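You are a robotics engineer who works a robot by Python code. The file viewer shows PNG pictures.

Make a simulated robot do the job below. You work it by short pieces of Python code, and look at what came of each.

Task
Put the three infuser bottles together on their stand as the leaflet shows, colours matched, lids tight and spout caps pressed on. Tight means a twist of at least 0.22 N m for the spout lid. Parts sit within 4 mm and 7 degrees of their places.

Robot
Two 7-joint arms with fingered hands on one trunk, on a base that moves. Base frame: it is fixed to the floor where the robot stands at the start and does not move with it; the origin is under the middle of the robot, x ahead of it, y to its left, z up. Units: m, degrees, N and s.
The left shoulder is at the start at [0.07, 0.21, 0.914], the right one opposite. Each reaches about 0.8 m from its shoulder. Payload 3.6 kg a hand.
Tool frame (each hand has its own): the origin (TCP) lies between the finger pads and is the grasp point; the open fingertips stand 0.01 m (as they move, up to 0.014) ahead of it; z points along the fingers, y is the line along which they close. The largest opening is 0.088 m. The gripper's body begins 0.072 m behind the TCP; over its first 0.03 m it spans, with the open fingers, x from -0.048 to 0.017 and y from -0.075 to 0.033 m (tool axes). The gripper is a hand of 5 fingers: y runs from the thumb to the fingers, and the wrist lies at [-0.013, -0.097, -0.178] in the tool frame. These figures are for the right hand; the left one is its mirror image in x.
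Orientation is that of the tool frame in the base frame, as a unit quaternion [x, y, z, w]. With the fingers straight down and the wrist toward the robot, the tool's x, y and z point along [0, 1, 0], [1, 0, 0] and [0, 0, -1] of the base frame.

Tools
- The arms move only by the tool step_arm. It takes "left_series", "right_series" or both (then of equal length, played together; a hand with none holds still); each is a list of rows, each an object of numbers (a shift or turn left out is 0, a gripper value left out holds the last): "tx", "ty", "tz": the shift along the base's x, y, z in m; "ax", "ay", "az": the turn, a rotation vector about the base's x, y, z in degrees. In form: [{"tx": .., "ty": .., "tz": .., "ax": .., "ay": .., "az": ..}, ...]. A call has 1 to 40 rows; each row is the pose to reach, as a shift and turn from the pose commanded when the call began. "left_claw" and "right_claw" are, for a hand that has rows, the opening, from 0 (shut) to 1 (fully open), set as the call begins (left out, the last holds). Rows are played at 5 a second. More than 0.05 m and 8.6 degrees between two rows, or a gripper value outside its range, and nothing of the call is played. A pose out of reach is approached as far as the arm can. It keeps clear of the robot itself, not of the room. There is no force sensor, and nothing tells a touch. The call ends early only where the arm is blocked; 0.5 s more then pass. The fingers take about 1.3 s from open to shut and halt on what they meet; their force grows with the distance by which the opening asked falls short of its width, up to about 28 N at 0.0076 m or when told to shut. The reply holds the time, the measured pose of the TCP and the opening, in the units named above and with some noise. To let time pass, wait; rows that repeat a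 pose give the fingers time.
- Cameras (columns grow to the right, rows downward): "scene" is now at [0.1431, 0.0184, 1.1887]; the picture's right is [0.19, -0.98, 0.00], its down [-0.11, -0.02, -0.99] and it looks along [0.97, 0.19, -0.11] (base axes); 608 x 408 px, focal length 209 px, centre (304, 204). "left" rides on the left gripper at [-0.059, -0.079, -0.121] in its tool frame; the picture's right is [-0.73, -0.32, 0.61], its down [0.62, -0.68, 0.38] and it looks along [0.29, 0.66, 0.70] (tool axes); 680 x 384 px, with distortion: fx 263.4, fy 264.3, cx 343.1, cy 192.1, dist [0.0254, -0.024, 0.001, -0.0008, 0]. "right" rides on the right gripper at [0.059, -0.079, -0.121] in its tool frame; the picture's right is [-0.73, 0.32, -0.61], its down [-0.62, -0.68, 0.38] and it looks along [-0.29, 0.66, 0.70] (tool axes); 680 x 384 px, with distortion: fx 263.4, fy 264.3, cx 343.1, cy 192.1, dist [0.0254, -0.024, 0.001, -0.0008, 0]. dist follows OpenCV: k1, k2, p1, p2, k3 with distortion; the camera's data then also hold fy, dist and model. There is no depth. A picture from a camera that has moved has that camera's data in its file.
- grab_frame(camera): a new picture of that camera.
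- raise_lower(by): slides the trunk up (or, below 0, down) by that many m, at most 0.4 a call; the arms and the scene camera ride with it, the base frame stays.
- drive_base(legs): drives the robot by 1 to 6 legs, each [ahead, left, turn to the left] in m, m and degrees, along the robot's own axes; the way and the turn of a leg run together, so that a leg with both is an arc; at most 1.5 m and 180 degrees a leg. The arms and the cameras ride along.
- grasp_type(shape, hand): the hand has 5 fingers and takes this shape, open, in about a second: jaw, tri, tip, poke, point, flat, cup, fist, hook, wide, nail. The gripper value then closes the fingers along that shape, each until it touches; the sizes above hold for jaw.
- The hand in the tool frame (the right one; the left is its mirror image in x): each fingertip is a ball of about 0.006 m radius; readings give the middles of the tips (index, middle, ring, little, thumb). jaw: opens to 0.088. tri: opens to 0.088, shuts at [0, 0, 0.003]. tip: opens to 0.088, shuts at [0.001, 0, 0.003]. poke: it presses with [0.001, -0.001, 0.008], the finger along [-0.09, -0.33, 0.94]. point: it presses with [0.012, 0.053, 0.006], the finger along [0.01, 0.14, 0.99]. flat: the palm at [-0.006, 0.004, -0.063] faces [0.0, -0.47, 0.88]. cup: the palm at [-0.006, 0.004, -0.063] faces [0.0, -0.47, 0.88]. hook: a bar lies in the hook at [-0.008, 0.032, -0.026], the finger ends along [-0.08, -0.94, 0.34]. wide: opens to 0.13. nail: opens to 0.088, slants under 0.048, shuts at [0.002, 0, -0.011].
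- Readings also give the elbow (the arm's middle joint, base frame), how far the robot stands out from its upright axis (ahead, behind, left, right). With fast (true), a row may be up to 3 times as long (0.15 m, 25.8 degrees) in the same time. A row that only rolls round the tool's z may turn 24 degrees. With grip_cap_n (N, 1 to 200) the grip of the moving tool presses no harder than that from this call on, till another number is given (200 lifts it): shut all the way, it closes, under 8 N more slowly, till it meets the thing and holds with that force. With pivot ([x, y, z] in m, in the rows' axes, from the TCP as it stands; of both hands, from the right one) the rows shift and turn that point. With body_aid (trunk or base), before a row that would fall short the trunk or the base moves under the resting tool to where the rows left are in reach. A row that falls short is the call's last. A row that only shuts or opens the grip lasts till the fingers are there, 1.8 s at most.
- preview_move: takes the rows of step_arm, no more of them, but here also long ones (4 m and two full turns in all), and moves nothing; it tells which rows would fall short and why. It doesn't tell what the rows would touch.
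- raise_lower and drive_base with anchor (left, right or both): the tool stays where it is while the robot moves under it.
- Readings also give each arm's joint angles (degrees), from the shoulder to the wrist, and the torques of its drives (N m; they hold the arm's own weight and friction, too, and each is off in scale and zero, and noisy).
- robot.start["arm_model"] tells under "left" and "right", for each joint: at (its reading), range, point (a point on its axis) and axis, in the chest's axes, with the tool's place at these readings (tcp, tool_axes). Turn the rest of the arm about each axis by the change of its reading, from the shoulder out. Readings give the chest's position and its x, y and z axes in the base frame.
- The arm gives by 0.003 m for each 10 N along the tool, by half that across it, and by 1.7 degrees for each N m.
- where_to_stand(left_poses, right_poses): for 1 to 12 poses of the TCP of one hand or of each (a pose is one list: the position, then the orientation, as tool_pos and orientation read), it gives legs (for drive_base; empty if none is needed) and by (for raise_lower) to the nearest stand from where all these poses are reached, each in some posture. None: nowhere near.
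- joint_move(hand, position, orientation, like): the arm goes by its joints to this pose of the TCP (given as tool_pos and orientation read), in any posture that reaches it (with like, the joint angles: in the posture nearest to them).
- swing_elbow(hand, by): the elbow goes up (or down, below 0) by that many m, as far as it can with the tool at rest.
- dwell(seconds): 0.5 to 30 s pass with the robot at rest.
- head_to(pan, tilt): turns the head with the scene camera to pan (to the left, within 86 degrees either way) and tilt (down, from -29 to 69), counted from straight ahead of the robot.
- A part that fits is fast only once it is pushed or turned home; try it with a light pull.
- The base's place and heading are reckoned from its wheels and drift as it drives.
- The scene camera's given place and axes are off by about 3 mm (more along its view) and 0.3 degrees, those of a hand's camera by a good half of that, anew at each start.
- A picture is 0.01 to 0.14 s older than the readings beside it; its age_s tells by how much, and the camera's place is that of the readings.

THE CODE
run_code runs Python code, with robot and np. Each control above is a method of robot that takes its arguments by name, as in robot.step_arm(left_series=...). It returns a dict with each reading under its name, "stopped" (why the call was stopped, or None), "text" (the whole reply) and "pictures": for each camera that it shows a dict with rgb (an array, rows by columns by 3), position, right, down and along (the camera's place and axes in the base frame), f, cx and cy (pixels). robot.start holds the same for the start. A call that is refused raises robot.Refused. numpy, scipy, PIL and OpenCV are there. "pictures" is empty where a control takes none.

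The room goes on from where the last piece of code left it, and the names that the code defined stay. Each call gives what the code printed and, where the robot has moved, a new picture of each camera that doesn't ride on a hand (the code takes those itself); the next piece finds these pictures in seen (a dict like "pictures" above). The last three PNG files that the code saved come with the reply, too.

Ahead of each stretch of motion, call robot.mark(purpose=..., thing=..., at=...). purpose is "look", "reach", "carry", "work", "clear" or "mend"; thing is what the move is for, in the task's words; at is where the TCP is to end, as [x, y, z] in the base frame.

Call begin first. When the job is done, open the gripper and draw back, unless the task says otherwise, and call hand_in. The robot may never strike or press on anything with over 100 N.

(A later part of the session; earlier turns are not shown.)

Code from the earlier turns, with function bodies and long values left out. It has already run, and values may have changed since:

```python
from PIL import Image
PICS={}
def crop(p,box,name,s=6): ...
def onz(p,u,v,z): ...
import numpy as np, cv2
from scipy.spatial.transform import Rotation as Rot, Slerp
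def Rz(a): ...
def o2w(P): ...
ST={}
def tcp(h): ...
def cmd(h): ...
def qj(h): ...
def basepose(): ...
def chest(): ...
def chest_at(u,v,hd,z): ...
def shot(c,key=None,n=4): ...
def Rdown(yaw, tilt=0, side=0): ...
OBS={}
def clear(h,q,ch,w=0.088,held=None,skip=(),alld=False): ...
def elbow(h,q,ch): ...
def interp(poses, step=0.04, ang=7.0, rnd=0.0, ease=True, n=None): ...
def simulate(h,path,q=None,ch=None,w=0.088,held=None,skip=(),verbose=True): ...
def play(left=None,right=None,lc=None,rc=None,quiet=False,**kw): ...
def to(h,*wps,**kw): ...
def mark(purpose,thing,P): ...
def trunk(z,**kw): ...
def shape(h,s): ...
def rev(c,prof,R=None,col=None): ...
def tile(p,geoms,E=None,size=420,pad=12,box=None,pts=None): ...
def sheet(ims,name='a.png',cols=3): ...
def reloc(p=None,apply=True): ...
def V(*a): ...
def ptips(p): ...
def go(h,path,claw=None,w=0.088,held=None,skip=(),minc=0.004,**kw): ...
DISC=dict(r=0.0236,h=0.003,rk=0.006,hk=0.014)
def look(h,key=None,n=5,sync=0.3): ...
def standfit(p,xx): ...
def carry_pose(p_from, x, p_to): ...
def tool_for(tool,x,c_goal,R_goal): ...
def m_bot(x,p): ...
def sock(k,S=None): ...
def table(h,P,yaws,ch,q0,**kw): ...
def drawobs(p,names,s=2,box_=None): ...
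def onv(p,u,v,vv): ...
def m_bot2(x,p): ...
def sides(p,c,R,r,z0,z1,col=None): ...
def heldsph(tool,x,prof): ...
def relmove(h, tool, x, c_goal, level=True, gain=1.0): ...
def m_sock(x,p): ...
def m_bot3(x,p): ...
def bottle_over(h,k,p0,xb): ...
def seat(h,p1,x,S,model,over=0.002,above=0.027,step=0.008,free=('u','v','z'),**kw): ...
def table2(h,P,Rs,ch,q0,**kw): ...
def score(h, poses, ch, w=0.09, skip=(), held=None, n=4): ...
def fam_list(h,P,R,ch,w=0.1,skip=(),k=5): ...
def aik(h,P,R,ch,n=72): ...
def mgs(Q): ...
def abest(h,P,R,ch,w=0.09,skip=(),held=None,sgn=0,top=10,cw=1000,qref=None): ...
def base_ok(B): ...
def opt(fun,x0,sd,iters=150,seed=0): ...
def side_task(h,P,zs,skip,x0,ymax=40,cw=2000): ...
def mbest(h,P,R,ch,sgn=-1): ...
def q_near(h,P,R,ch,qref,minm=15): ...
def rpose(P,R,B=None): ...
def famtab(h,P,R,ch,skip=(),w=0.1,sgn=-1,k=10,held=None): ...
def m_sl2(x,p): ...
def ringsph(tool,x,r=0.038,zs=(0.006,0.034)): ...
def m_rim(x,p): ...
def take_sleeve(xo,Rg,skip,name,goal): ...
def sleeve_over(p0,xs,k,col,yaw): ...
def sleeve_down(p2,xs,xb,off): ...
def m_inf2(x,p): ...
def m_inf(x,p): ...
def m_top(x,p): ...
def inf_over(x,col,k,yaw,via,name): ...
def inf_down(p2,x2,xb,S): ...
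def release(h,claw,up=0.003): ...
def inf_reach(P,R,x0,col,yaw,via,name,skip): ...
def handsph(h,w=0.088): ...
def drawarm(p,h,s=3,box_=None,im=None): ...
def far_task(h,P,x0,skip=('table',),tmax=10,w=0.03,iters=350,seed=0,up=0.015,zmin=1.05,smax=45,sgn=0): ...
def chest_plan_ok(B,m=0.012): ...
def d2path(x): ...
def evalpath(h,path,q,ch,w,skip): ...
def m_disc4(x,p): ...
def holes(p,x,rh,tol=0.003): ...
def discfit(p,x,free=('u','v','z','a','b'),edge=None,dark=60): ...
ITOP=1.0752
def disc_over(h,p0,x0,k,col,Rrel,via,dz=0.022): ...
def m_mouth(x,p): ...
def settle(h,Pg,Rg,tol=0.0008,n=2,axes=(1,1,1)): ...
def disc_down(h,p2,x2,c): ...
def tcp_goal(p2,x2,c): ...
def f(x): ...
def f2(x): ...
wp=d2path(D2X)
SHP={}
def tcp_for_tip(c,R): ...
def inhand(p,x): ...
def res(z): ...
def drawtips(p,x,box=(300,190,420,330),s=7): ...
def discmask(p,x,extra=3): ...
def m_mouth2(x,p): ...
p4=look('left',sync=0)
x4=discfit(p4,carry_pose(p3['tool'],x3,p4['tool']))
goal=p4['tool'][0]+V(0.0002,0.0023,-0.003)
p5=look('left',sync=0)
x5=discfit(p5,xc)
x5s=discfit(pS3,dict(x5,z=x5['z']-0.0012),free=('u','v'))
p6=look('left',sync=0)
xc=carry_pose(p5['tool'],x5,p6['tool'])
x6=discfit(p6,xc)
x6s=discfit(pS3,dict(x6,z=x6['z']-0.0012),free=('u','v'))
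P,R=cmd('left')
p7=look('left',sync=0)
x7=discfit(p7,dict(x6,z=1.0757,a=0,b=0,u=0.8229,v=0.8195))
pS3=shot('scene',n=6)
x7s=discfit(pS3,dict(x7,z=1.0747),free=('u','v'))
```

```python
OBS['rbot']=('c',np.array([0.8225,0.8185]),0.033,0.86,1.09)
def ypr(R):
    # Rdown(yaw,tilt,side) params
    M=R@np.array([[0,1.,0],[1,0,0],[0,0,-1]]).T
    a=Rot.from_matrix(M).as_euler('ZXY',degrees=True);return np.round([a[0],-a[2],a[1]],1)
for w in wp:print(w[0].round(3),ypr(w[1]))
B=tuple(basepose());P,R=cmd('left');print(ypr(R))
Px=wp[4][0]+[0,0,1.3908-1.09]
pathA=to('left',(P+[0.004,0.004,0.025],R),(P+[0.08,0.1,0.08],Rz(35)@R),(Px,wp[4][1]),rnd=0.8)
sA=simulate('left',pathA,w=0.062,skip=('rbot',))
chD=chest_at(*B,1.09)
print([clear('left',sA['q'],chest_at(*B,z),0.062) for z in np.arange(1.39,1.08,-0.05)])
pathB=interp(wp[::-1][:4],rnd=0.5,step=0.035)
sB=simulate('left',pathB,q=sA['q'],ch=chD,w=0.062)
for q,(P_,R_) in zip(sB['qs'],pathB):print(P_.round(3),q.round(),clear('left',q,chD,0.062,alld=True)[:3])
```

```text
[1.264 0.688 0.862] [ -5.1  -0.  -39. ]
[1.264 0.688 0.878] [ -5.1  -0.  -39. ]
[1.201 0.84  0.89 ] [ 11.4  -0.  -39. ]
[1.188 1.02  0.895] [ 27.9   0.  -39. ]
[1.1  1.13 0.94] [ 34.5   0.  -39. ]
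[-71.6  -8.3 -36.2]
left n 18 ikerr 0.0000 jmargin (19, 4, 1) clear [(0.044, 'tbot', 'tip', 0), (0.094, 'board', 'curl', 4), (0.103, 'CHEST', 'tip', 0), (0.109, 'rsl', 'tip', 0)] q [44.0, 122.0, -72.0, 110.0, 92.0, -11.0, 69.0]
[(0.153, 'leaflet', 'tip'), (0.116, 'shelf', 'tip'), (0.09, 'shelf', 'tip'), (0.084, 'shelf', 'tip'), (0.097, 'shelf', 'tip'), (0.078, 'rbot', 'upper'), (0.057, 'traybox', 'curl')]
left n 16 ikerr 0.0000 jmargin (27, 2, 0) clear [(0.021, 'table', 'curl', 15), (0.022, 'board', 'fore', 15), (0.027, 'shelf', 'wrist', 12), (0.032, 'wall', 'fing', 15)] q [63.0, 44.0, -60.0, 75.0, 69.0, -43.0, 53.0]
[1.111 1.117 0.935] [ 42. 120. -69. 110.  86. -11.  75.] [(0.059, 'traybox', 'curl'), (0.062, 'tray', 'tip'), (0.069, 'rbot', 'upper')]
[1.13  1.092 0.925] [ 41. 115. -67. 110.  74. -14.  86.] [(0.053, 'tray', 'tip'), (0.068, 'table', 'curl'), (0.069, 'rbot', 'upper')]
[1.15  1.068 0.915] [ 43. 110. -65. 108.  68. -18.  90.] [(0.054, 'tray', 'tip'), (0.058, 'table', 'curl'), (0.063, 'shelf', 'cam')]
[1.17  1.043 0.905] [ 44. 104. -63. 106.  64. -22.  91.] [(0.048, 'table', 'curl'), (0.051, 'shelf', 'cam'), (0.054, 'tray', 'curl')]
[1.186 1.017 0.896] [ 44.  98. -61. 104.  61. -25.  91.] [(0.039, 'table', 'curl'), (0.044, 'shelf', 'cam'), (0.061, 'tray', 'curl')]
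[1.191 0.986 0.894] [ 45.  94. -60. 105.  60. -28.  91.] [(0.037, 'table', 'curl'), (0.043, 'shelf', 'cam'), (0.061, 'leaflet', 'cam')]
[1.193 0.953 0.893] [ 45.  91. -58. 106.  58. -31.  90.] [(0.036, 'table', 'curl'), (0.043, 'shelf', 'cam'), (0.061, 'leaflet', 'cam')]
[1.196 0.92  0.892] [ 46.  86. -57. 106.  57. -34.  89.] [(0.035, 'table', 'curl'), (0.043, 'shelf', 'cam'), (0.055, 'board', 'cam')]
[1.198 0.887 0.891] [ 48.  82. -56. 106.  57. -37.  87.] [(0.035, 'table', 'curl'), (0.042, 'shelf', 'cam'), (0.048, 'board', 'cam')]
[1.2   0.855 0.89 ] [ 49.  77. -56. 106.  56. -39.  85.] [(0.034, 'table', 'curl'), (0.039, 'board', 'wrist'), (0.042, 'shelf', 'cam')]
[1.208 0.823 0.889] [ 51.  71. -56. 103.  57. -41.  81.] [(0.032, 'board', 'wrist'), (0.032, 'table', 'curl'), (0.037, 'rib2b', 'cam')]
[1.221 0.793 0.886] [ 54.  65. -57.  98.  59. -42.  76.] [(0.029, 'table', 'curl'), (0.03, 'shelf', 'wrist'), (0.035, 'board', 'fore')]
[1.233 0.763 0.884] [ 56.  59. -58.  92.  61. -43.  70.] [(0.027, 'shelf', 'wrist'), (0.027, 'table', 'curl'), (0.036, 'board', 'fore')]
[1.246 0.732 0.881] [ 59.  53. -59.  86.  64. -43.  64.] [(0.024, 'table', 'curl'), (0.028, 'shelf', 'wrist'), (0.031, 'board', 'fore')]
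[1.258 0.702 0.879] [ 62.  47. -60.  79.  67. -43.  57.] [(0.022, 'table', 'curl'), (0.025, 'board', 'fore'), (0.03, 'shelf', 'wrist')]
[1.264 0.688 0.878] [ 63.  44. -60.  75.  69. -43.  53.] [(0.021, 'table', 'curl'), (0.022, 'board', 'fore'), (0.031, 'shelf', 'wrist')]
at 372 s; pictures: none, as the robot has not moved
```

```python
pS4=shot('scene',n=8)
im=tile(pS4,[rev((1.264,0.6885,0.858),[(0.0236,0),(0.0236,0.003)])],size=450)
G2=V(1.264,0.6885,0.8595)
mark('reach','strainer behind the sign board',G2)
go('left',pathA,w=0.062,skip=('rbot',))
print([clear('left',qj('left'),chest_at(*B,z),0.062) for z in np.arange(1.39,1.08,-0.05)])
print([clear('right',qj('right'),chest_at(*B,z),0.03) for z in (1.2,1.09)])
sB=simulate('left',pathB,q=qj('left'),ch=chD,w=0.062)
sheet([im])
```

```text
left n 18 ikerr 0.0000 jmargin (19, 4, 1) clear [(0.044, 'tbot', 'tip', 0), (0.094, 'board', 'curl', 4), (0.103, 'CHEST', 'tip', 0), (0.109, 'rsl', 'tip', 0)] q [44.0, 122.0, -72.0, 110.0, 92.0, -11.0, 69.0]
left at [1.1008 1.1297 1.2423] err mm [ 0.8 -0.3  1.5] deg [ 0.  -0.3 -0.1] w 0.063 q [64.0, 120.0, -81.0, 111.0, 85.0, -22.0, 69.0]
[(0.153, 'leaflet', 'tip'), (0.118, 'shelf', 'tip'), (0.091, 'shelf', 'tip'), (0.085, 'shelf', 'tip'), (0.097, 'shelf', 'tip'), (0.078, 'rbot', 'upper'), (0.059, 'traybox', 'curl')]
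[(0.19, 'CHEST', 'upper'), (0.136, 'digits2', 'tip')]
left n 16 ikerr 0.0000 jmargin (29, 2, 0) clear [(0.021, 'table', 'curl', 15), (0.022, 'board', 'fore', 15), (0.027, 'shelf', 'wrist', 12), (0.032, 'wall', 'fing', 15)] q [73.0, 47.0, -78.0, 75.0, 76.0, -35.0, 57.0]
at 377 s; pictures: scene, a.png
```

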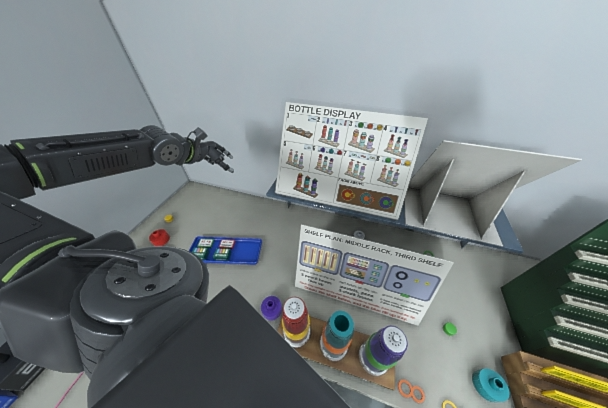

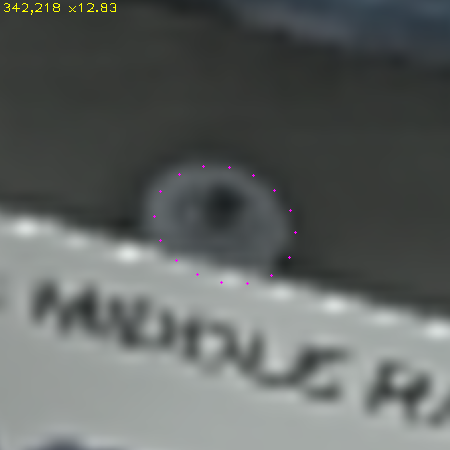

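```python
trunk(1.09)
print(tcp('left')[0],qj('left'))
pathB1=to('left',wp[3],wp[2],rnd=0.5,step=0.035)
go('left',pathB1,w=0.062,minc=0.015)
pL=look('left');pS=shot('scene',n=6);reloc(pS,apply=False)
print('elbow',o2w(ST['left_elbow']),elbow('left',qj('left'),chest()))
xd=discfit(pL,dict(DISC,u=1.263,v=0.691,z=0.858),free=('u','v'))
Image.fromarray(np.clip(pL['rgb']*1.3,0,255).astype(np.uint8)).resize((1360,768),Image.BICUBIC).save('b.png');sheet([xd['_im']])
```

```text
chest z 1.0904
[1.10131166 1.12929782 0.9395    ] [ 63.2 120.3 -80.2 110.9  85.1 -21.4  68.8]
left n 11 ikerr 0.0000 jmargin (30, 2, 0) clear [(0.032, 'board', 'wrist', 10), (0.033, 'table', 'curl', 10), (0.041, 'shelf', 'cam', 10), (0.042, 'rib2b', 'cam', 10)] q [67.0, 76.0, -76.0, 104.0, 56.0, -37.0, 88.0]
left at [1.1995 0.8388 0.8901] err mm [-1.9 -1.2  0.1] deg [-0.   0.2  0.3] w 0.063 q [64.0, 76.0, -72.0, 106.0, 55.0, -38.0, 89.0]
drift [-0.0003 -0.      0.007 ] n 178 med 0.04
elbow [0.86580794 1.14034538 1.0564    ] [0.86867841 1.13930867 1.05478209]
{'u': 1.263, 'v': 0.6924} holes 10 edges 30 med 0.16
at 384 s; pictures: scene, b.png, a.png
```

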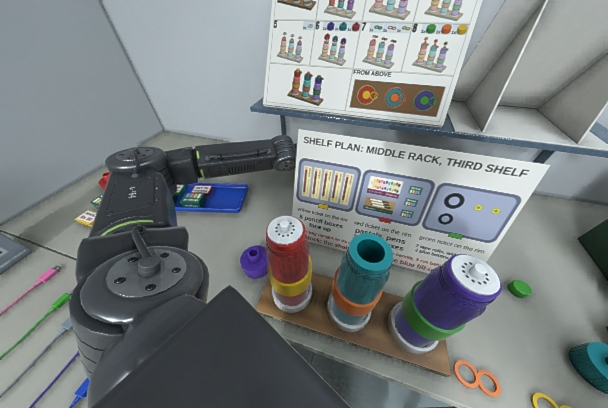

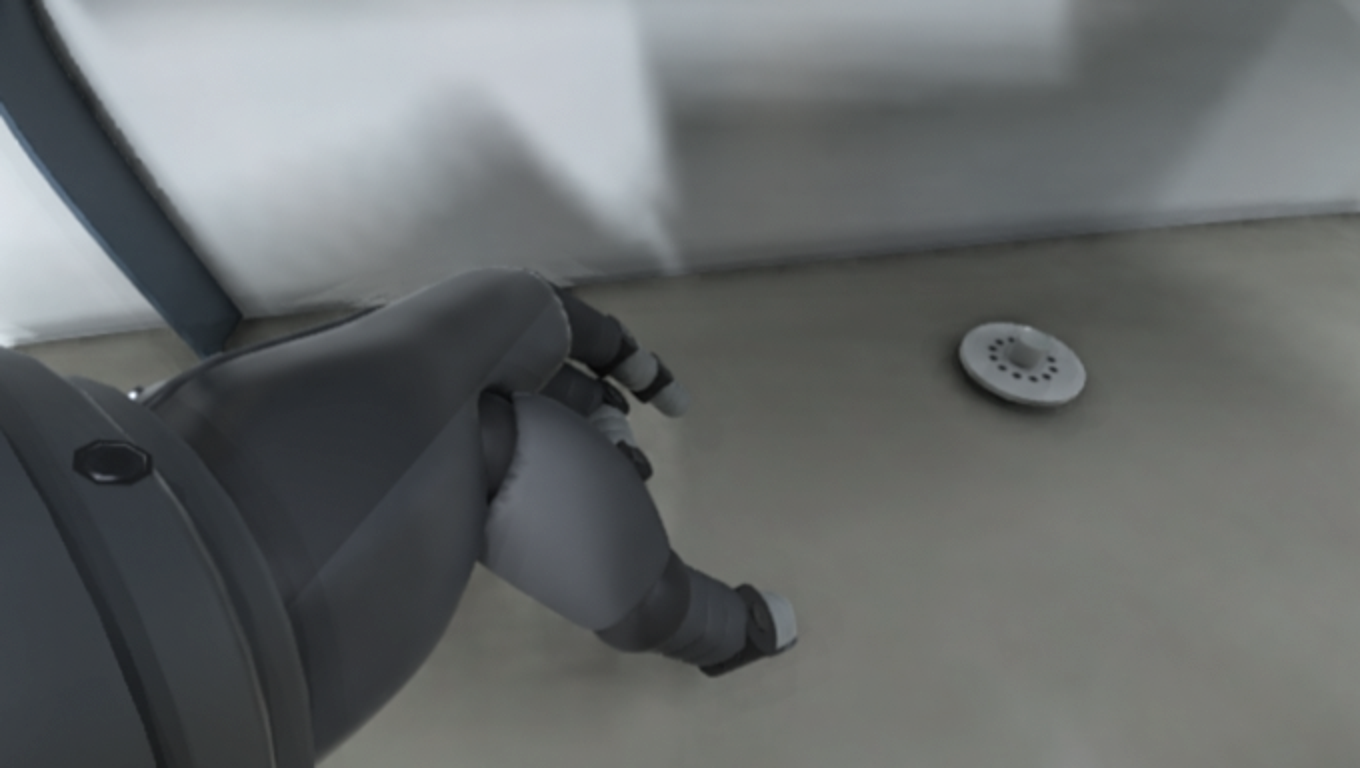

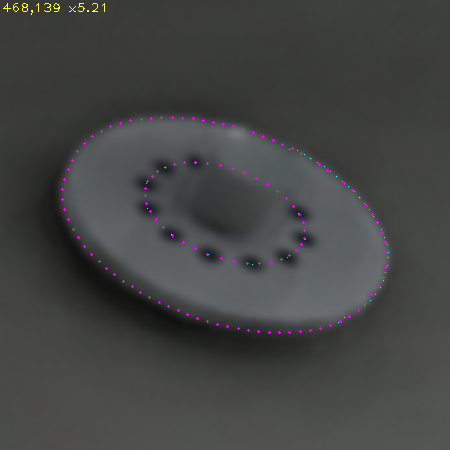

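```python
R2=wp[0][1];Pg=tcp_for_tip((xd['u'],xd['v'],0.860),R2);mark('reach','strainer behind the sign board',Pg)
pathB2=to('left',(Pg+[-0.004,0.014,0.02],R2),(Pg+[0,0,0.012],R2),rnd=0.4,step=0.028)
go('left',pathB2,w=0.062,minc=0.012)
pL=look('left',sync=0);pS=shot('scene',n=6);reloc(pS,apply=False)
xd=discfit(pL,xd,free=('u','v'));T=ptips(pL);print('tips',T[[0,4]].round(4),'mid',T[[0,4]].mean(0).round(4),ST['left_joint torques'])
print(clear('left',qj('left'),chest(),0.062,alld=True)[:4])
sheet([xd['_im']]);crop(pS,(180,110,340,230),'b.png',6)
```

```text
left n 7 ikerr 0.0000 jmargin (43, 6, 0) clear [(0.018, 'table', 'curl', 6), (0.024, 'shelf', 'wrist', 3), (0.025, 'board', 'fore', 6), (0.033, 'wall', 'fing', 6)] q [71.0, 47.0, -75.0, 75.0, 75.0, -36.0, 56.0]
left at [1.263  0.6946 0.8737] err mm [-0.1  0.3 -0.6] deg [ 0.1  0.2 -0.1] w 0.063 q [73.0, 48.0, -77.0, 76.0, 76.0, -36.0, 57.0]
drift [-0.0004 -0.0001  0.0081] n 177 med 0.04
{'u': 1.2637, 'v': 0.6925} holes 10 edges 0 med 0.40
tips [[1.2978 0.6894 0.8714]
 [1.2229 0.6973 0.8743]] mid [1.2603 0.6934 0.8728] [10.25, 1.99, 5.55, 1.37, 0.0, 0.92, -0.03]
[(0.019, 'table', 'curl'), (0.026, 'board', 'fore'), (0.033, 'shelf', 'wrist'), (0.035, 'wall', 'fing')]
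at 386 s; pictures: scene, a.png, b.png
```

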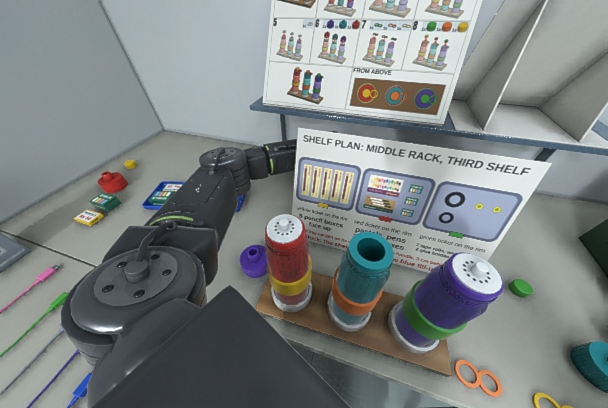

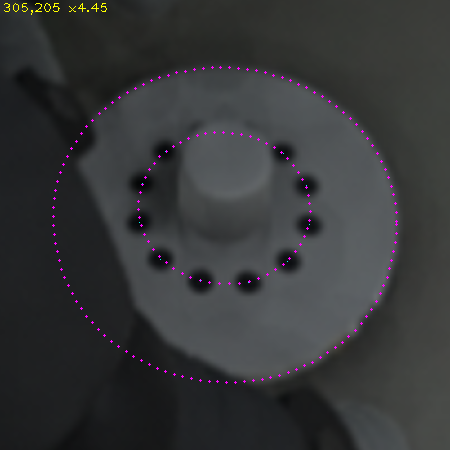

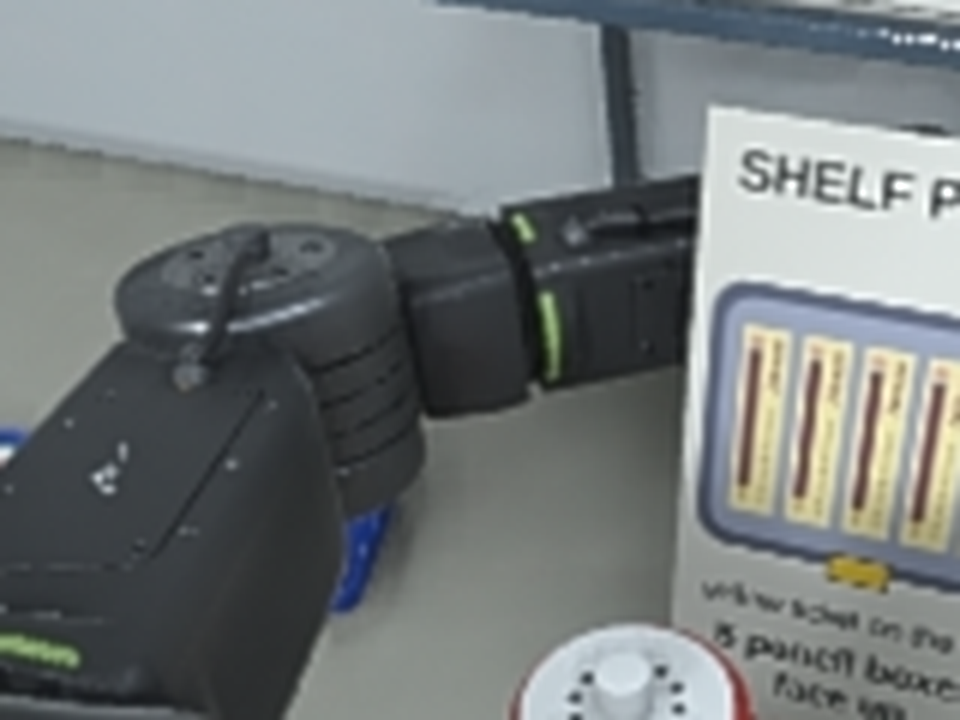

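```python
print(ST['left_fingertips'],ST['left_width'])
xd=discfit(pL,xd,free=('u','v'),dark=20);xdz=discfit(pL,xd,free=('u','v','z'),dark=20)
print(pL['tool'][0],Pg)
Image.fromarray(np.clip(pL['rgb']*2.0,0,255).astype(np.uint8)).resize((1360,768),Image.BICUBIC).save('b.png')
```

```text
[[0.0002, 0.0369, 0.0041], [0.0073, -0.0039, -0.0401], [0.0211, -0.0066, -0.0472], [0.0316, -0.0069, -0.0525], [-0.0006, -0.0384, 0.0013]] 0.063
{'u': 1.2637, 'v': 0.6924} holes 10 edges 115 med 0.26
{'u': 1.2632, 'v': 0.6928, 'z': 0.859} holes 10 edges 113 med 0.13
[1.26123982 0.69515669 0.87480424] [1.26311897 0.69431467 0.86233144]
at 386 s; pictures: b.png
```

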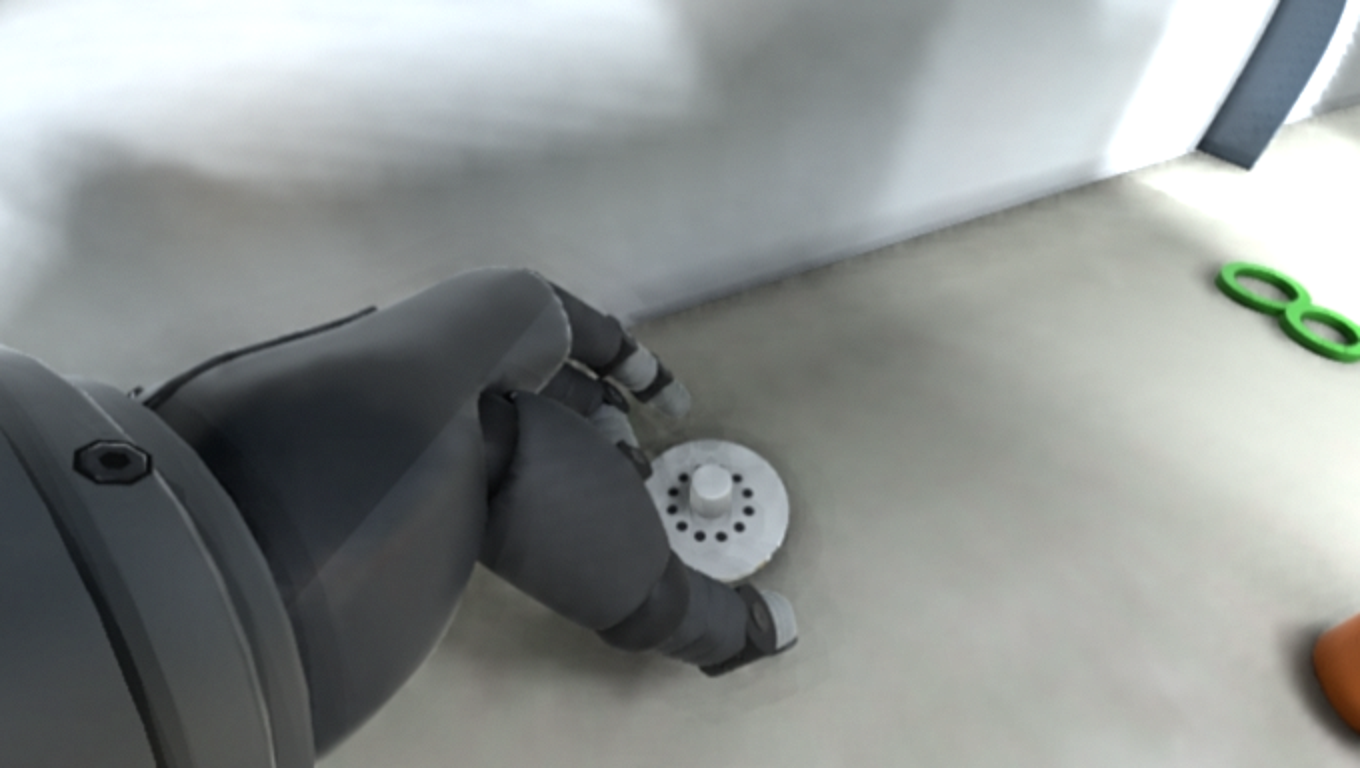

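```python
PICS['behind']=pL
Pg=tcp_for_tip((1.2635,0.6925,0.8598),R2)
P,R=cmd('left');off=P-pL['tool'][0]
go('left',to('left',(Pg+0.5*off,R2),step=0.008),w=0.062)
p=settle('left',Pg,R2,0.001,1)
xd2=discfit(p,xd,free=('u','v'),dark=20)
T=ptips(p);print('tips',T[[0,4]].round(4),'mid',T[[0,4]].mean(0).round(4))
```

```text
left n 2 ikerr 0.0000 jmargin (46, 6, 0) clear [(0.005, 'table', 'curl', 1), (0.026, 'board', 'fore', 0), (0.032, 'wall', 'fing', 0), (0.039, 'rbot', 'upper', 0)] q [72.0, 47.0, -77.0, 74.0, 77.0, -34.0, 56.0]
left at [1.263  0.6946 0.8603] err mm [-1.6  0.7 -1.6] deg [ 0.1  0.2 -0.1] w 0.063 q [71.0, 48.0, -77.0, 75.0, 76.0, -34.0, 56.0]
settled err mm [-0.3  0.3 -0.5]
{'u': 1.2637, 'v': 0.6924} holes 10 edges 124 med 1.08
tips [[1.2999 0.689  0.8582]
 [1.225  0.6968 0.8611]] mid [1.2624 0.6929 0.8597]
at 386 s; pictures: scene
```

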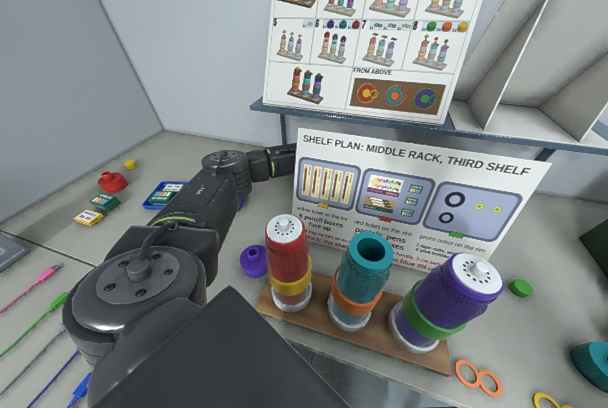

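```python
p=look('left',sync=0);print(p['tool'][0]-Pg,ST['left_fingertips'],ST['time_s'])
xd2=discfit(p,xd,free=('u','v','z'),dark=20);xd3=discfit(p,xd2,free=('u','v','z'),dark=20)
Image.fromarray(drawtips(p,xd3)).save('a.png')
```

```text
[-0.00031805  0.00033379 -0.00051722] [[0.0002, 0.0369, 0.0041], [0.0073, -0.0039, -0.0401], [0.0211, -0.0066, -0.0472], [0.0316, -0.0069, -0.0525], [-0.0006, -0.0384, 0.0013]] 386.5
{'u': 1.2637, 'v': 0.6924, 'z': 0.858} holes 10 edges 124 med 1.06
{'u': 1.2637, 'v': 0.6924, 'z': 0.858} holes 10 edges 124 med 1.01
at 386 s; pictures: a.png
```

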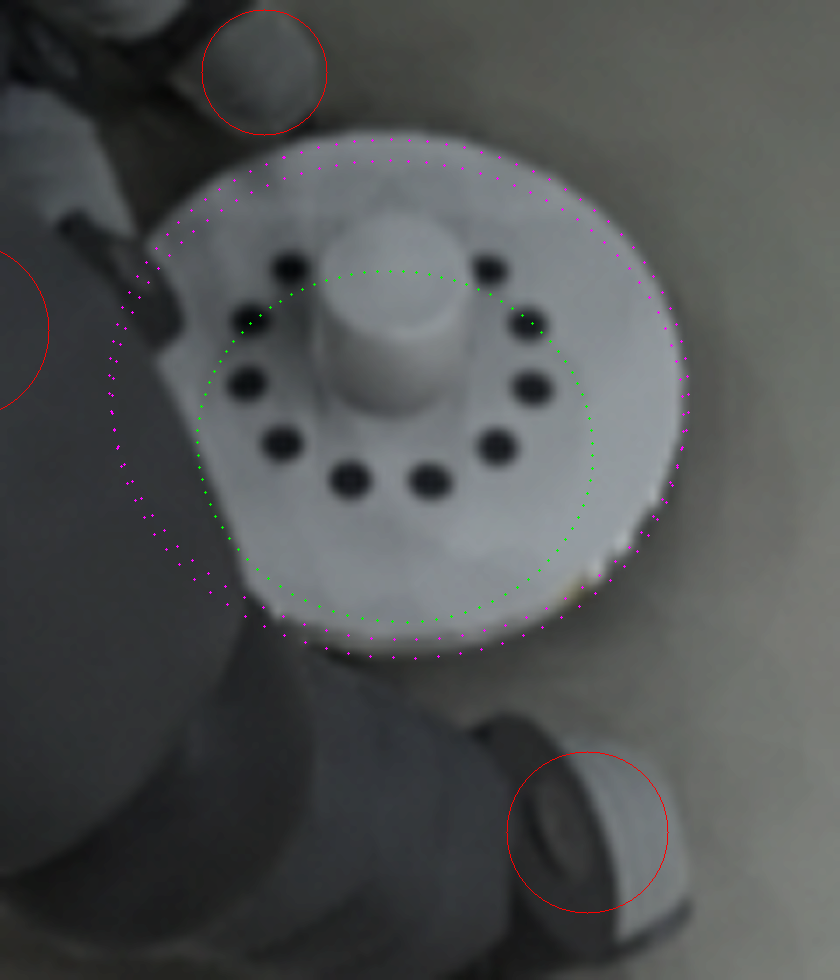

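```python
P,R=cmd('left')
play(left=[(P,R)],lc=0,grip_cap_n=5)
mark('carry','strainer for the teal bottle',V(0.828,0.7035,1.085))
p0=look('left',sync=0);print(ST['left_fingertips'])
def discfit2(p,x,free=('u','v','z','a','b'),dark=20):
    # robust start from the hole pattern
    best=None
    for du,dv in ((0,0),(.002,0),(-.002,0),(0,.002),(0,-.002),(-.004,-.002),(-.004,.002)):
        import io,contextlib
        buf=io.StringIO()
        with contextlib.redirect_stdout(buf):
            try:y=discfit(p,dict(x,u=x['u']+du,v=x['v']+dv),free=free,dark=dark);y=discfit(p,y,free=free,dark=dark)
            except Exception: continue
        l=buf.getvalue().strip().split('\n')[-1].split();sc=float(l[-1])-0.03*int(l[-5])
        if best is None or sc<best[0]:best=(sc,y,' '.join(l))
    print(best[2]);return best[1]
x0=discfit2(p0,xd3);print(inhand(p0,x0));sheet([x0['_im']])
```

```text
left at [1.263  0.6946 0.8604] err mm [-1.6  0.7 -1.5] deg [ 0.   0.1 -0. ] w 0.0438 q [71.0, 48.0, -77.0, 75.0, 76.0, -34.0, 56.0]
[[0.0001, 0.0283, 0.0029], [0.007, -0.0028, -0.0418], [0.0214, -0.0065, -0.0493], [0.0304, -0.0072, -0.0539], [0.0001, -0.0288, 0.0013]]
{'u': 1.2609, 'v': 0.6928, 'z': 0.8595, 'a': -0.2347, 'b': 0.2419} holes 10 edges 102 med 0.15
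(array([-0.3, -2.2,  3.1]), array([-0.626,  0.   , -0.78 ]))
at 388 s; pictures: scene, a.png
```

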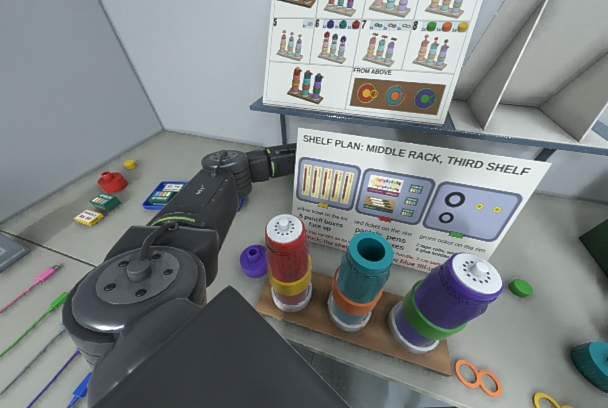

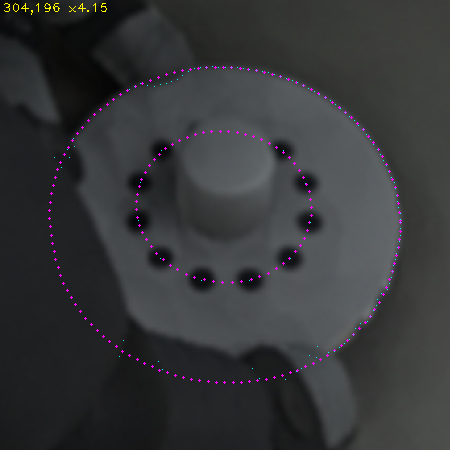

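```python
P,R=cmd('left');play(left=[(P+[-0.0005*i,0.001*i,d],R) for i,d in enumerate((0.005,0.011,0.016))])
p1=look('left');x1=discfit2(p1,carry_pose(p0['tool'],x0,p1['tool']));print(inhand(p1,x1),ST['left_fingertips']);sheet([x1['_im']])
```

```text
left at [1.2627 0.6967 0.8763] err mm [-0.9  0.7 -1.6] deg [ 0.   0.1 -0. ] w 0.043 q [74.0, 48.0, -78.0, 76.0, 77.0, -35.0, 57.0]
{'u': 1.2602, 'v': 0.694, 'z': 0.8731, 'a': 0.1185, 'b': -0.2229} holes 10 edges 116 med 0.12
(array([-0.1, -2.2,  3.2]), array([-0.63 , -0.003, -0.777])) [[0.0001, 0.0283, 0.0029], [0.0069, -0.0026, -0.0469], [0.0211, -0.0052, -0.0524], [0.0309, -0.005, -0.0579], [0.0002, -0.0286, 0.0018]]
at 389 s; pictures: scene, a.png
```

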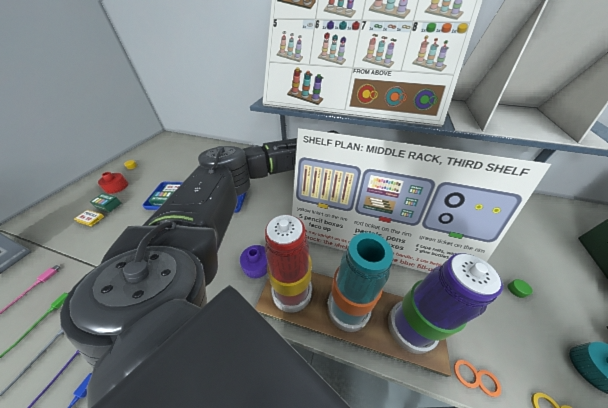

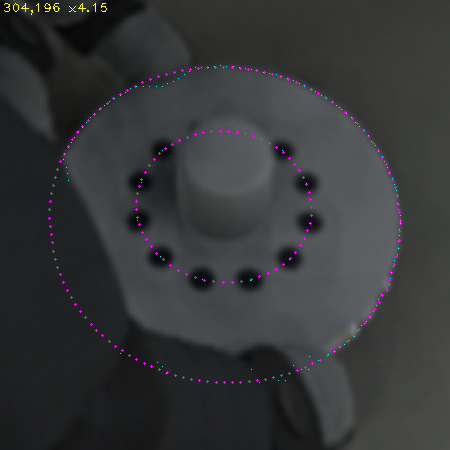

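```python
pH,xH=p1,x1;hb=heldsph(pH['tool'],xH,[(0.002,0.024)])
path=to('left',wp[2],(V(1.185,1.0,0.895),Rdown(24,0,-39)),(V(1.09,1.10,0.935),Rdown(12,0,-39)),rnd=0.6,step=0.033,ang=6)
go('left',path,w=0.043,held=hb,minc=0.015)
p2=look('left');x2=discfit2(p2,carry_pose(pH['tool'],xH,p2['tool']));print(inhand(p2,x2))
pS=shot('scene',n=6);reloc(pS,apply=False)
B=tuple(basepose());z0=chest()[0][2]
print([ (dz,clear('left',qj('left'),chest_at(*B,z0+dz),0.043,hb)) for dz in (0.05,0.1,0.15,0.2,0.25,0.3)])
sheet([x2['_im']])
```

```text
left n 15 ikerr 0.0000 jmargin (31, 2, 14) clear [(0.022, 'table', 'curl', 0), (0.027, 'shelf', 'wrist', 1), (0.031, 'board', 'fore', 0), (0.036, 'tray', 'held', 12)] q [76.0, 116.0, -87.0, 103.0, 124.0, -34.0, 14.0]
left at [1.0894 1.1003 0.9354] err mm [-0.6  0.3  0.4] deg [ 0.1 -0.1  0. ] w 0.0 q [76.0, 116.0, -86.0, 103.0, 124.0, -34.0, 15.0]
{'u': 1.0867, 'v': 1.1069, 'z': 0.9332, 'a': -0.7981, 'b': 11.2305} holes 0 edges 59 med 0.73
(array([ 6.9, -1.2, -2.4]), array([-0.637,  0.196, -0.745]))
drift [-0.0004  0.      0.0027] n 178 med 0.04
[(0.05, (0.077, 'rbot', 'upper')), (0.1, (0.063, 'shelf', 'held')), (0.15, (0.046, 'shelf', 'held')), (0.2, (0.053, 'shelf', 'held')), (0.25, (0.084, 'shelf', 'held')), (0.3, (0.125, 'leaflet', 'held'))]
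at 393 s; pictures: scene, a.png
```

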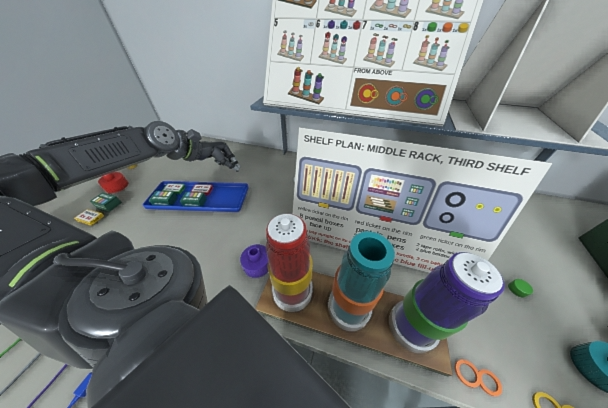

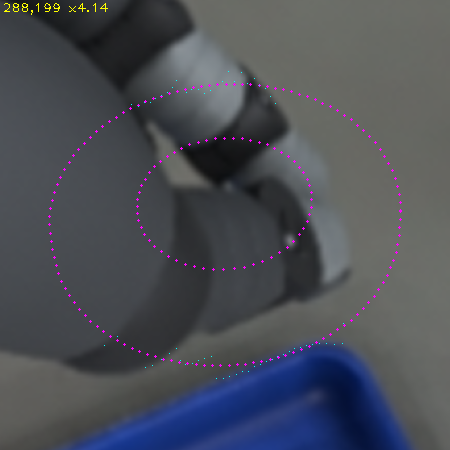

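```python
Image.fromarray(np.clip(p2['rgb']*1.3,0,255).astype(np.uint8)).resize((1360,768),Image.BICUBIC).save('a.png');crop(pS,(160,100,360,240),'b.png',6)
```

```text
at 393 s; pictures: a.png, b.png
```

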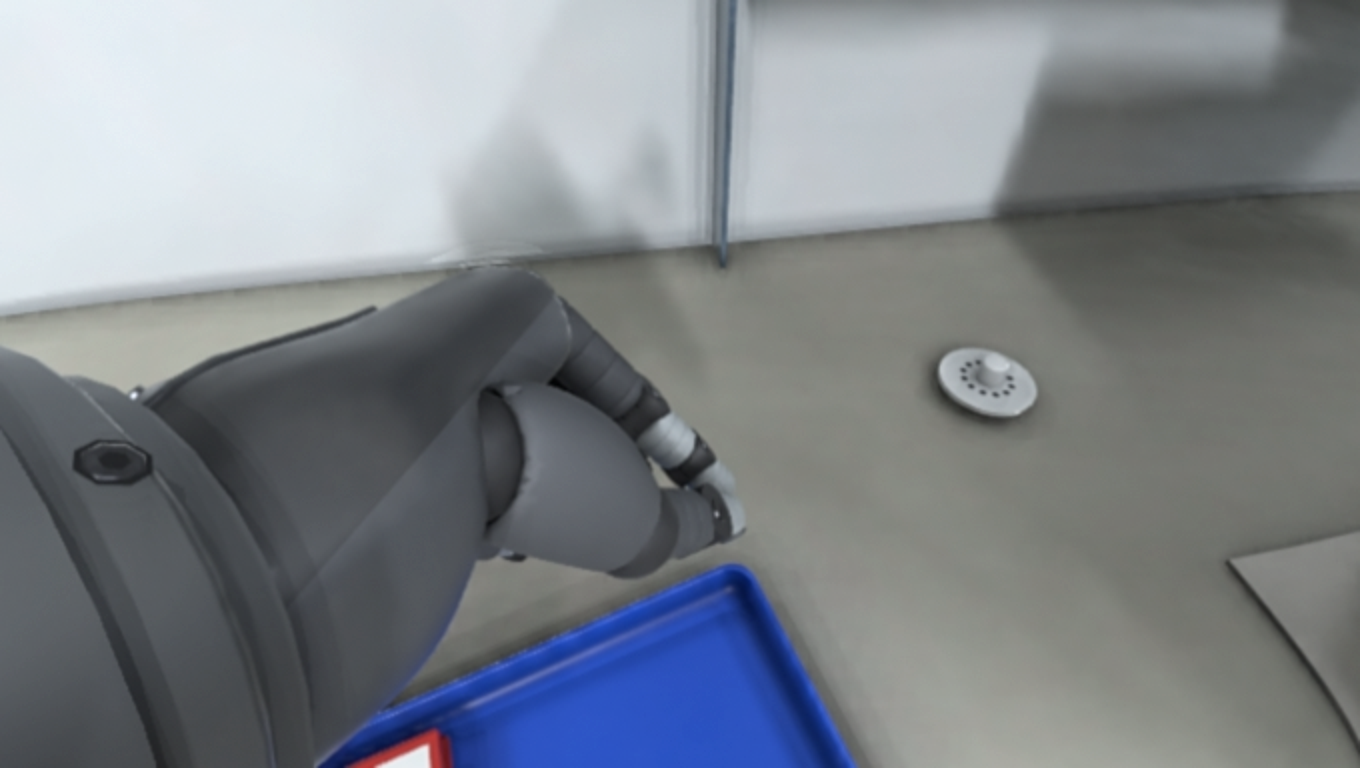

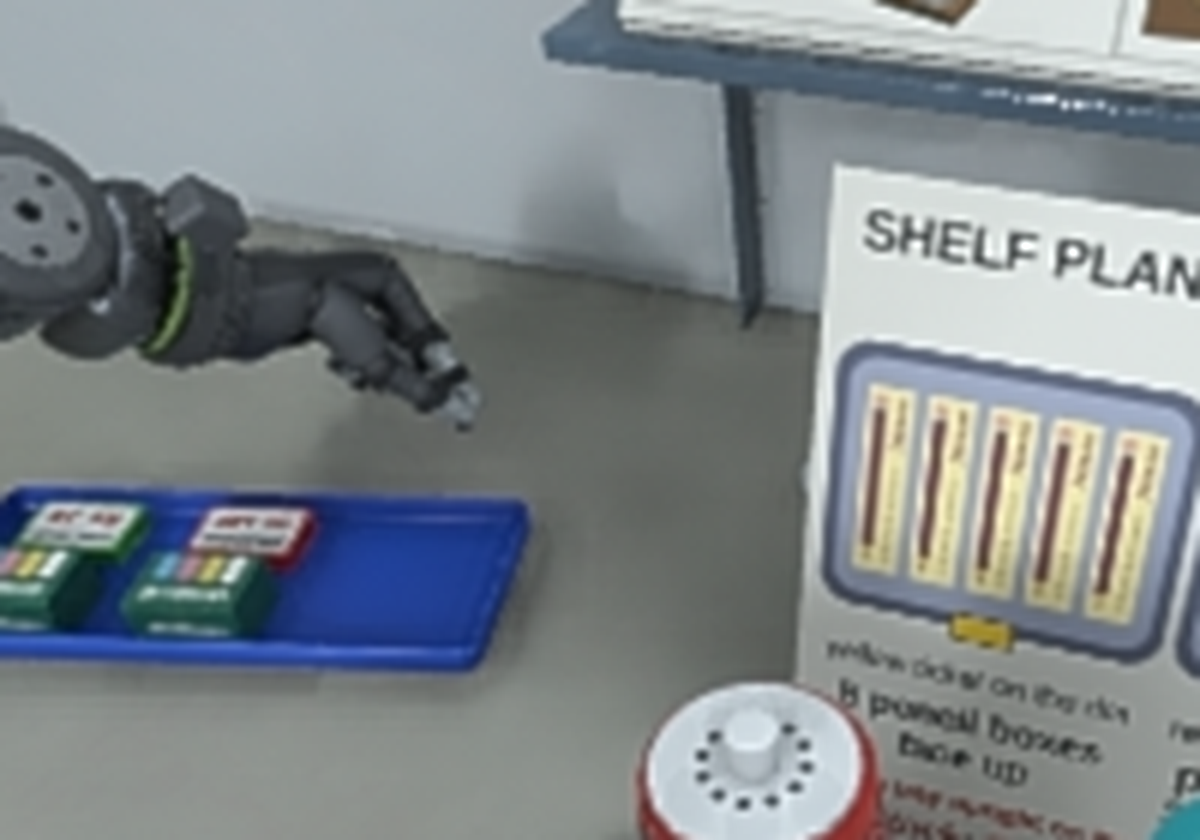

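```python
g=onz(p2,987/2,382/2,0.861);print(g)
xd=discfit2(p2,dict(DISC,u=g[0],v=g[1],z=0.858,a=0,b=0),free=('u','v'))
Kn=V(xd['u'],xd['v'],0.869)
SHP['left']='tri'
B=tuple(basepose())
for z in (1.09,1.15,1.22):
  ch=chest_at(*B,z)
  for side in (0,-8,-15):
    for tilt in (0,8):
      row=[]
      for yw in range(-60,31,15):
        R=Rdown(yw,tilt,side);b=abest('left',tcp_for_tip(Kn,R),R,ch,w=0.03,sgn=-1,top=5,skip=('table',))
        row.append(int(b[0]))
      print(z,side,tilt,row)
SHP.clear()
```

```text
[1.18209859 0.9372376  0.861     ]
{'u': 1.1847, 'v': 0.9358} holes 10 edges 88 med 0.13
1.09 0 0 [-12, -8, 3, 13, 18, 18, 8]
1.09 0 8 [4, 14, 28, 28, 25, 1, -3]
1.09 -8 0 [-8, -8, -2, 9, 20, 25, 13]
1.09 -8 8 [8, 10, 23, 35, 34, 15, -6]
1.09 -15 0 [-2, -2, -1, 10, 23, 32, 20]
1.09 -15 8 [15, 14, 22, 35, 35, 31, 0]
1.15 0 0 [-11, -8, 3, 12, 18, 19, 13]
1.15 0 8 [4, 14, 28, 28, 26, 1, -3]
1.15 -8 0 [-8, -8, -2, 10, 20, 25, 13]
1.15 -8 8 [8, 10, 23, 35, 35, 15, -6]
1.15 -15 0 [-2, -2, 0, 10, 23, 33, 20]
1.15 -15 8 [15, 14, 22, 35, 35, 31, 0]
1.22 0 0 [-11, -8, 3, 13, 18, 18, 13]
1.22 0 8 [5, 14, 28, 28, 26, 1, -3]
1.22 -8 0 [-8, -8, -2, 10, 20, 25, 13]
1.22 -8 8 [8, 10, 23, 35, 35, 15, -6]
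1.22 -15 0 [-2, -2, -1, 10, 23, 33, 20]
1.22 -15 8 [15, 14, 22, 35, 35, 31, 0]
at 393 s; pictures: none, as the robot has not moved
```

```python
SHP['left']='tri'
Rk=Rdown(0,3,-8);Pk=tcp_for_tip(Kn,Rk)
pathK=to('left',(Pk+[-0.035,0.05,0.03],Rdown(4,3,-16)),(Pk+[0,0,0.012],Rk),rnd=0.7,step=0.03,ang=6)
s=simulate('left',pathK+[(Pk,Rk)],w=0.035,skip=())
for q,(P_,R_) in zip(s['qs'],pathK+[(Pk,Rk)]):print(P_.round(3),q.round(),clear('left',q,chest(),0.035,alld=True)[:3])
ch=chest_at(*B,1.39)
for yw in range(-150,-20,10):
    R=Rdown(yw,3,-8);print(yw,abest('left',tcp_for_tip((0.828,0.7035,ITOP+0.011),R),R,ch,w=0.03,sgn=-1,top=5,skip=('tbot',)))
SHP.clear()
```

```text
left n 9 ikerr 0.0000 jmargin (24, 6, 7) clear [(0.024, 'shelf', 'wrist', 7), (0.034, 'board', 'cam', 6), (0.04, 'table', 'curl', 8), (0.042, 'leaflet', 'wrist', 7)] q [57.0, 81.0, -62.0, 105.0, 57.0, -55.0, 56.0]
[1.097 1.087 0.931] [ 72. 115. -84. 105. 118. -32.  19.] [(0.054, 'tray', 'tip'), (0.072, 'rbot', 'upper'), (0.074, 'traybox', 'curl')]
[1.109 1.063 0.924] [ 65. 111. -77. 107. 106. -30.  30.] [(0.051, 'tray', 'tip'), (0.072, 'rbot', 'upper'), (0.074, 'table', 'curl')]
[1.122 1.039 0.917] [ 59. 108. -71. 109.  93. -31.  42.] [(0.059, 'tray', 'curl'), (0.071, 'table', 'curl'), (0.072, 'rbot', 'upper')]
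[1.135 1.015 0.91 ] [ 57. 103. -67. 111.  80. -36.  51.] [(0.06, 'shelf', 'wrist'), (0.065, 'tray', 'curl'), (0.068, 'table', 'curl')]
[1.148 0.991 0.903] [ 56.  97. -64. 111.  71. -43.  56.] [(0.049, 'shelf', 'wrist'), (0.054, 'board', 'cam'), (0.065, 'table', 'curl')]
[1.162 0.968 0.895] [ 57.  91. -62. 109.  65. -49.  57.] [(0.036, 'board', 'cam'), (0.042, 'shelf', 'wrist'), (0.06, 'leaflet', 'wrist')]
[1.178 0.946 0.888] [ 58.  84. -61. 107.  60. -55.  56.] [(0.03, 'shelf', 'wrist'), (0.034, 'board', 'cam'), (0.047, 'leaflet', 'wrist')]
[1.184 0.936 0.884] [ 58.  81. -61. 106.  58. -57.  55.] [(0.024, 'shelf', 'wrist'), (0.039, 'board', 'cam'), (0.042, 'leaflet', 'wrist')]
[1.184 0.936 0.872] [ 57.  81. -62. 105.  57. -55.  56.] [(0.031, 'shelf', 'wrist'), (0.04, 'table', 'curl'), (0.043, 'board', 'cam')]
-150 (np.float64(29.2), 29, (0.039, 'pbot', 'curl'), [89, 43, -116, 123, 118, -52, -67])
-140 (np.float64(27.9), 28, (0.04, 'pbot', 'curl'), [91, 47, -119, 126, 115, -45, -58])
-130 (np.float64(24.6), 25, (0.042, 'pbot', 'curl'), [92, 50, -121, 129, 109, -38, -48])
-120 (np.float64(21.1), 21, (0.044, 'pbot', 'fing'), [93, 52, -124, 133, 100, -32, -34])
-110 (np.float64(17.5), 18, (0.044, 'pbot', 'fing'), [71, 60, -100, 136, 82, -42, -17])
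-100 (np.float64(13.9), 14, (0.045, 'pbot', 'fing'), [87, 59, -121, 140, 67, -30, 7])
-90 (np.float64(10.4), 10, (0.037, 'CHEST', 'cam'), [78, 62, -113, 144, 51, -35, 24])
-80 (-99, None, None, None)
-70 (-99, None, None, None)
-60 (-99, None, None, None)
-50 (-99, None, None, None)
-40 (-99, None, None, None)
-30 (-99, None, None, None)
at 393 s; pictures: none, as the robot has not moved
```

```python
mark('mend','strainer that slipped',Pk)
shape('left','tri')
go('left',pathK,claw=0.36,w=0.05,minc=0.01)
p=look('left',sync=0);xd=discfit2(p,xd,free=('u','v'));xdz=discfit2(p,xd,free=('u','v','z'))
T=ptips(p);print(ST['left_fingertips'],'\n',T[[0,1,4]].round(4),p['tool'][0]-Pk)
Image.fromarray(drawtips(p,xd)).save('a.png')
```

```text
left n 8 ikerr 0.0000 jmargin (24, 6, 7) clear [(0.024, 'shelf', 'wrist', 7), (0.034, 'board', 'cam', 6), (0.042, 'leaflet', 'wrist', 7), (0.052, 'table', 'curl', 7)] q [58.0, 81.0, -61.0, 106.0, 58.0, -57.0, 55.0]
left at [1.1835 0.937  0.8846] err mm [-1.   0.8  0.6] deg [-0.1  0.1 -0.1] w 0.0325 q [61.0, 82.0, -65.0, 106.0, 59.0, -56.0, 56.0]
{'u': 1.1854, 'v': 0.9335} holes 10 edges 138 med 0.16
{'u': 1.1852, 'v': 0.9335, 'z': 0.8583} holes 10 edges 137 med 0.14
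[[-0.0069, 0.0214, 0.0029], [0.0072, 0.0214, 0.0035], [0.0213, -0.0062, -0.046], [0.0316, -0.007, -0.0523], [0.0004, -0.0234, 0.0023]] 
 [[1.2053 0.9307 0.8832]
 [1.2053 0.9446 0.8807]
 [1.1605 0.9378 0.8806]] [-0.00075212  0.00163135  0.01211523]
at 396 s; pictures: scene, a.png
```

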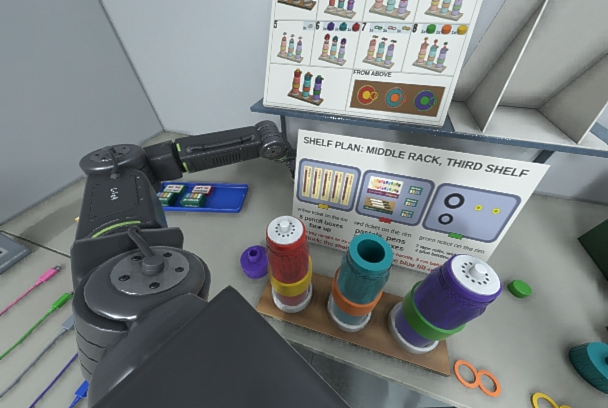

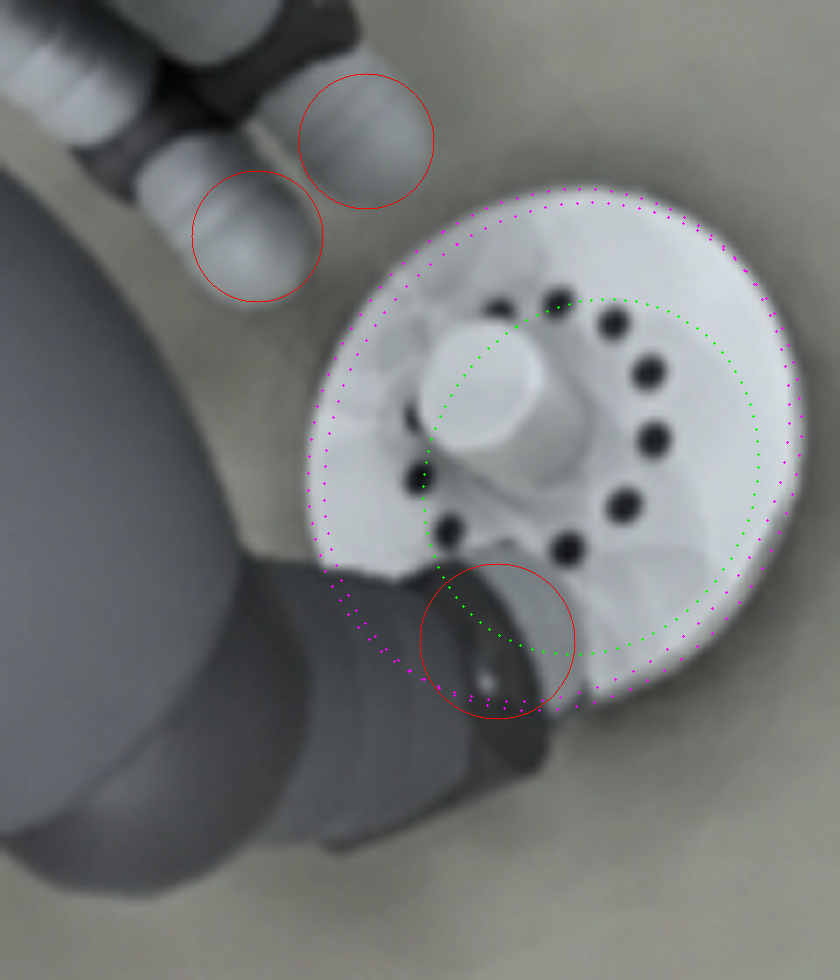

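```python
Kn=V(1.1853,0.9335,0.8678);Pk=tcp_for_tip(Kn,Rk)
P,R=cmd('left');off=P-p['tool'][0]
play(left=to('left',(Pk+0.5*off,Rk),step=0.007))
p=settle('left',Pk,Rk,0.0012,1);print(ST['left_joint torques'])
P,R=cmd('left');play(left=[(P,R)],lc=0,grip_cap_n=5)
p0=look('left',sync=0);x0=discfit2(p0,xd);print(inhand(p0,x0),ST['left_fingertips'],ptips(p0)[[0,1,4]].round(4))
sheet([x0['_im']])
```

```text
left at [1.1858 0.9335 0.8701] err mm [ 0.3  0.4 -0.6] deg [-0.2  0.1 -0.1] w 0.0325 q [60.0, 81.0, -65.0, 106.0, 57.0, -54.0, 57.0]
settled err mm [-0.2 -0.8  0.1]
[5.66, 4.84, 6.09, 0.68, -0.23, 0.55, -0.02]
left at [1.1858 0.9334 0.8702] err mm [ 0.2  0.3 -0.5] deg [-0.2  0.1 -0.1] w 0.0066 q [60.0, 81.0, -65.0, 106.0, 57.0, -54.0, 57.0]
{'u': 1.1818, 'v': 0.9316, 'z': 0.8585, 'a': -0.7831, 'b': -0.7423} holes 4 edges 140 med 0.19
(array([ 0.2, -3.8, 12.4]), array([-0.127,  0.038, -0.991])) [[-0.0082, 0.0077, 0.0027], [0.0067, 0.0052, 0.0036], [0.0208, -0.0058, -0.0483], [0.0301, -0.0075, -0.0532], [-0.0008, -0.0127, 0.0011]] [[1.1927 0.9247 0.8699]
 [1.1903 0.9393 0.8668]
 [1.1722 0.9321 0.8694]]
at 399 s; pictures: scene, a.png
```

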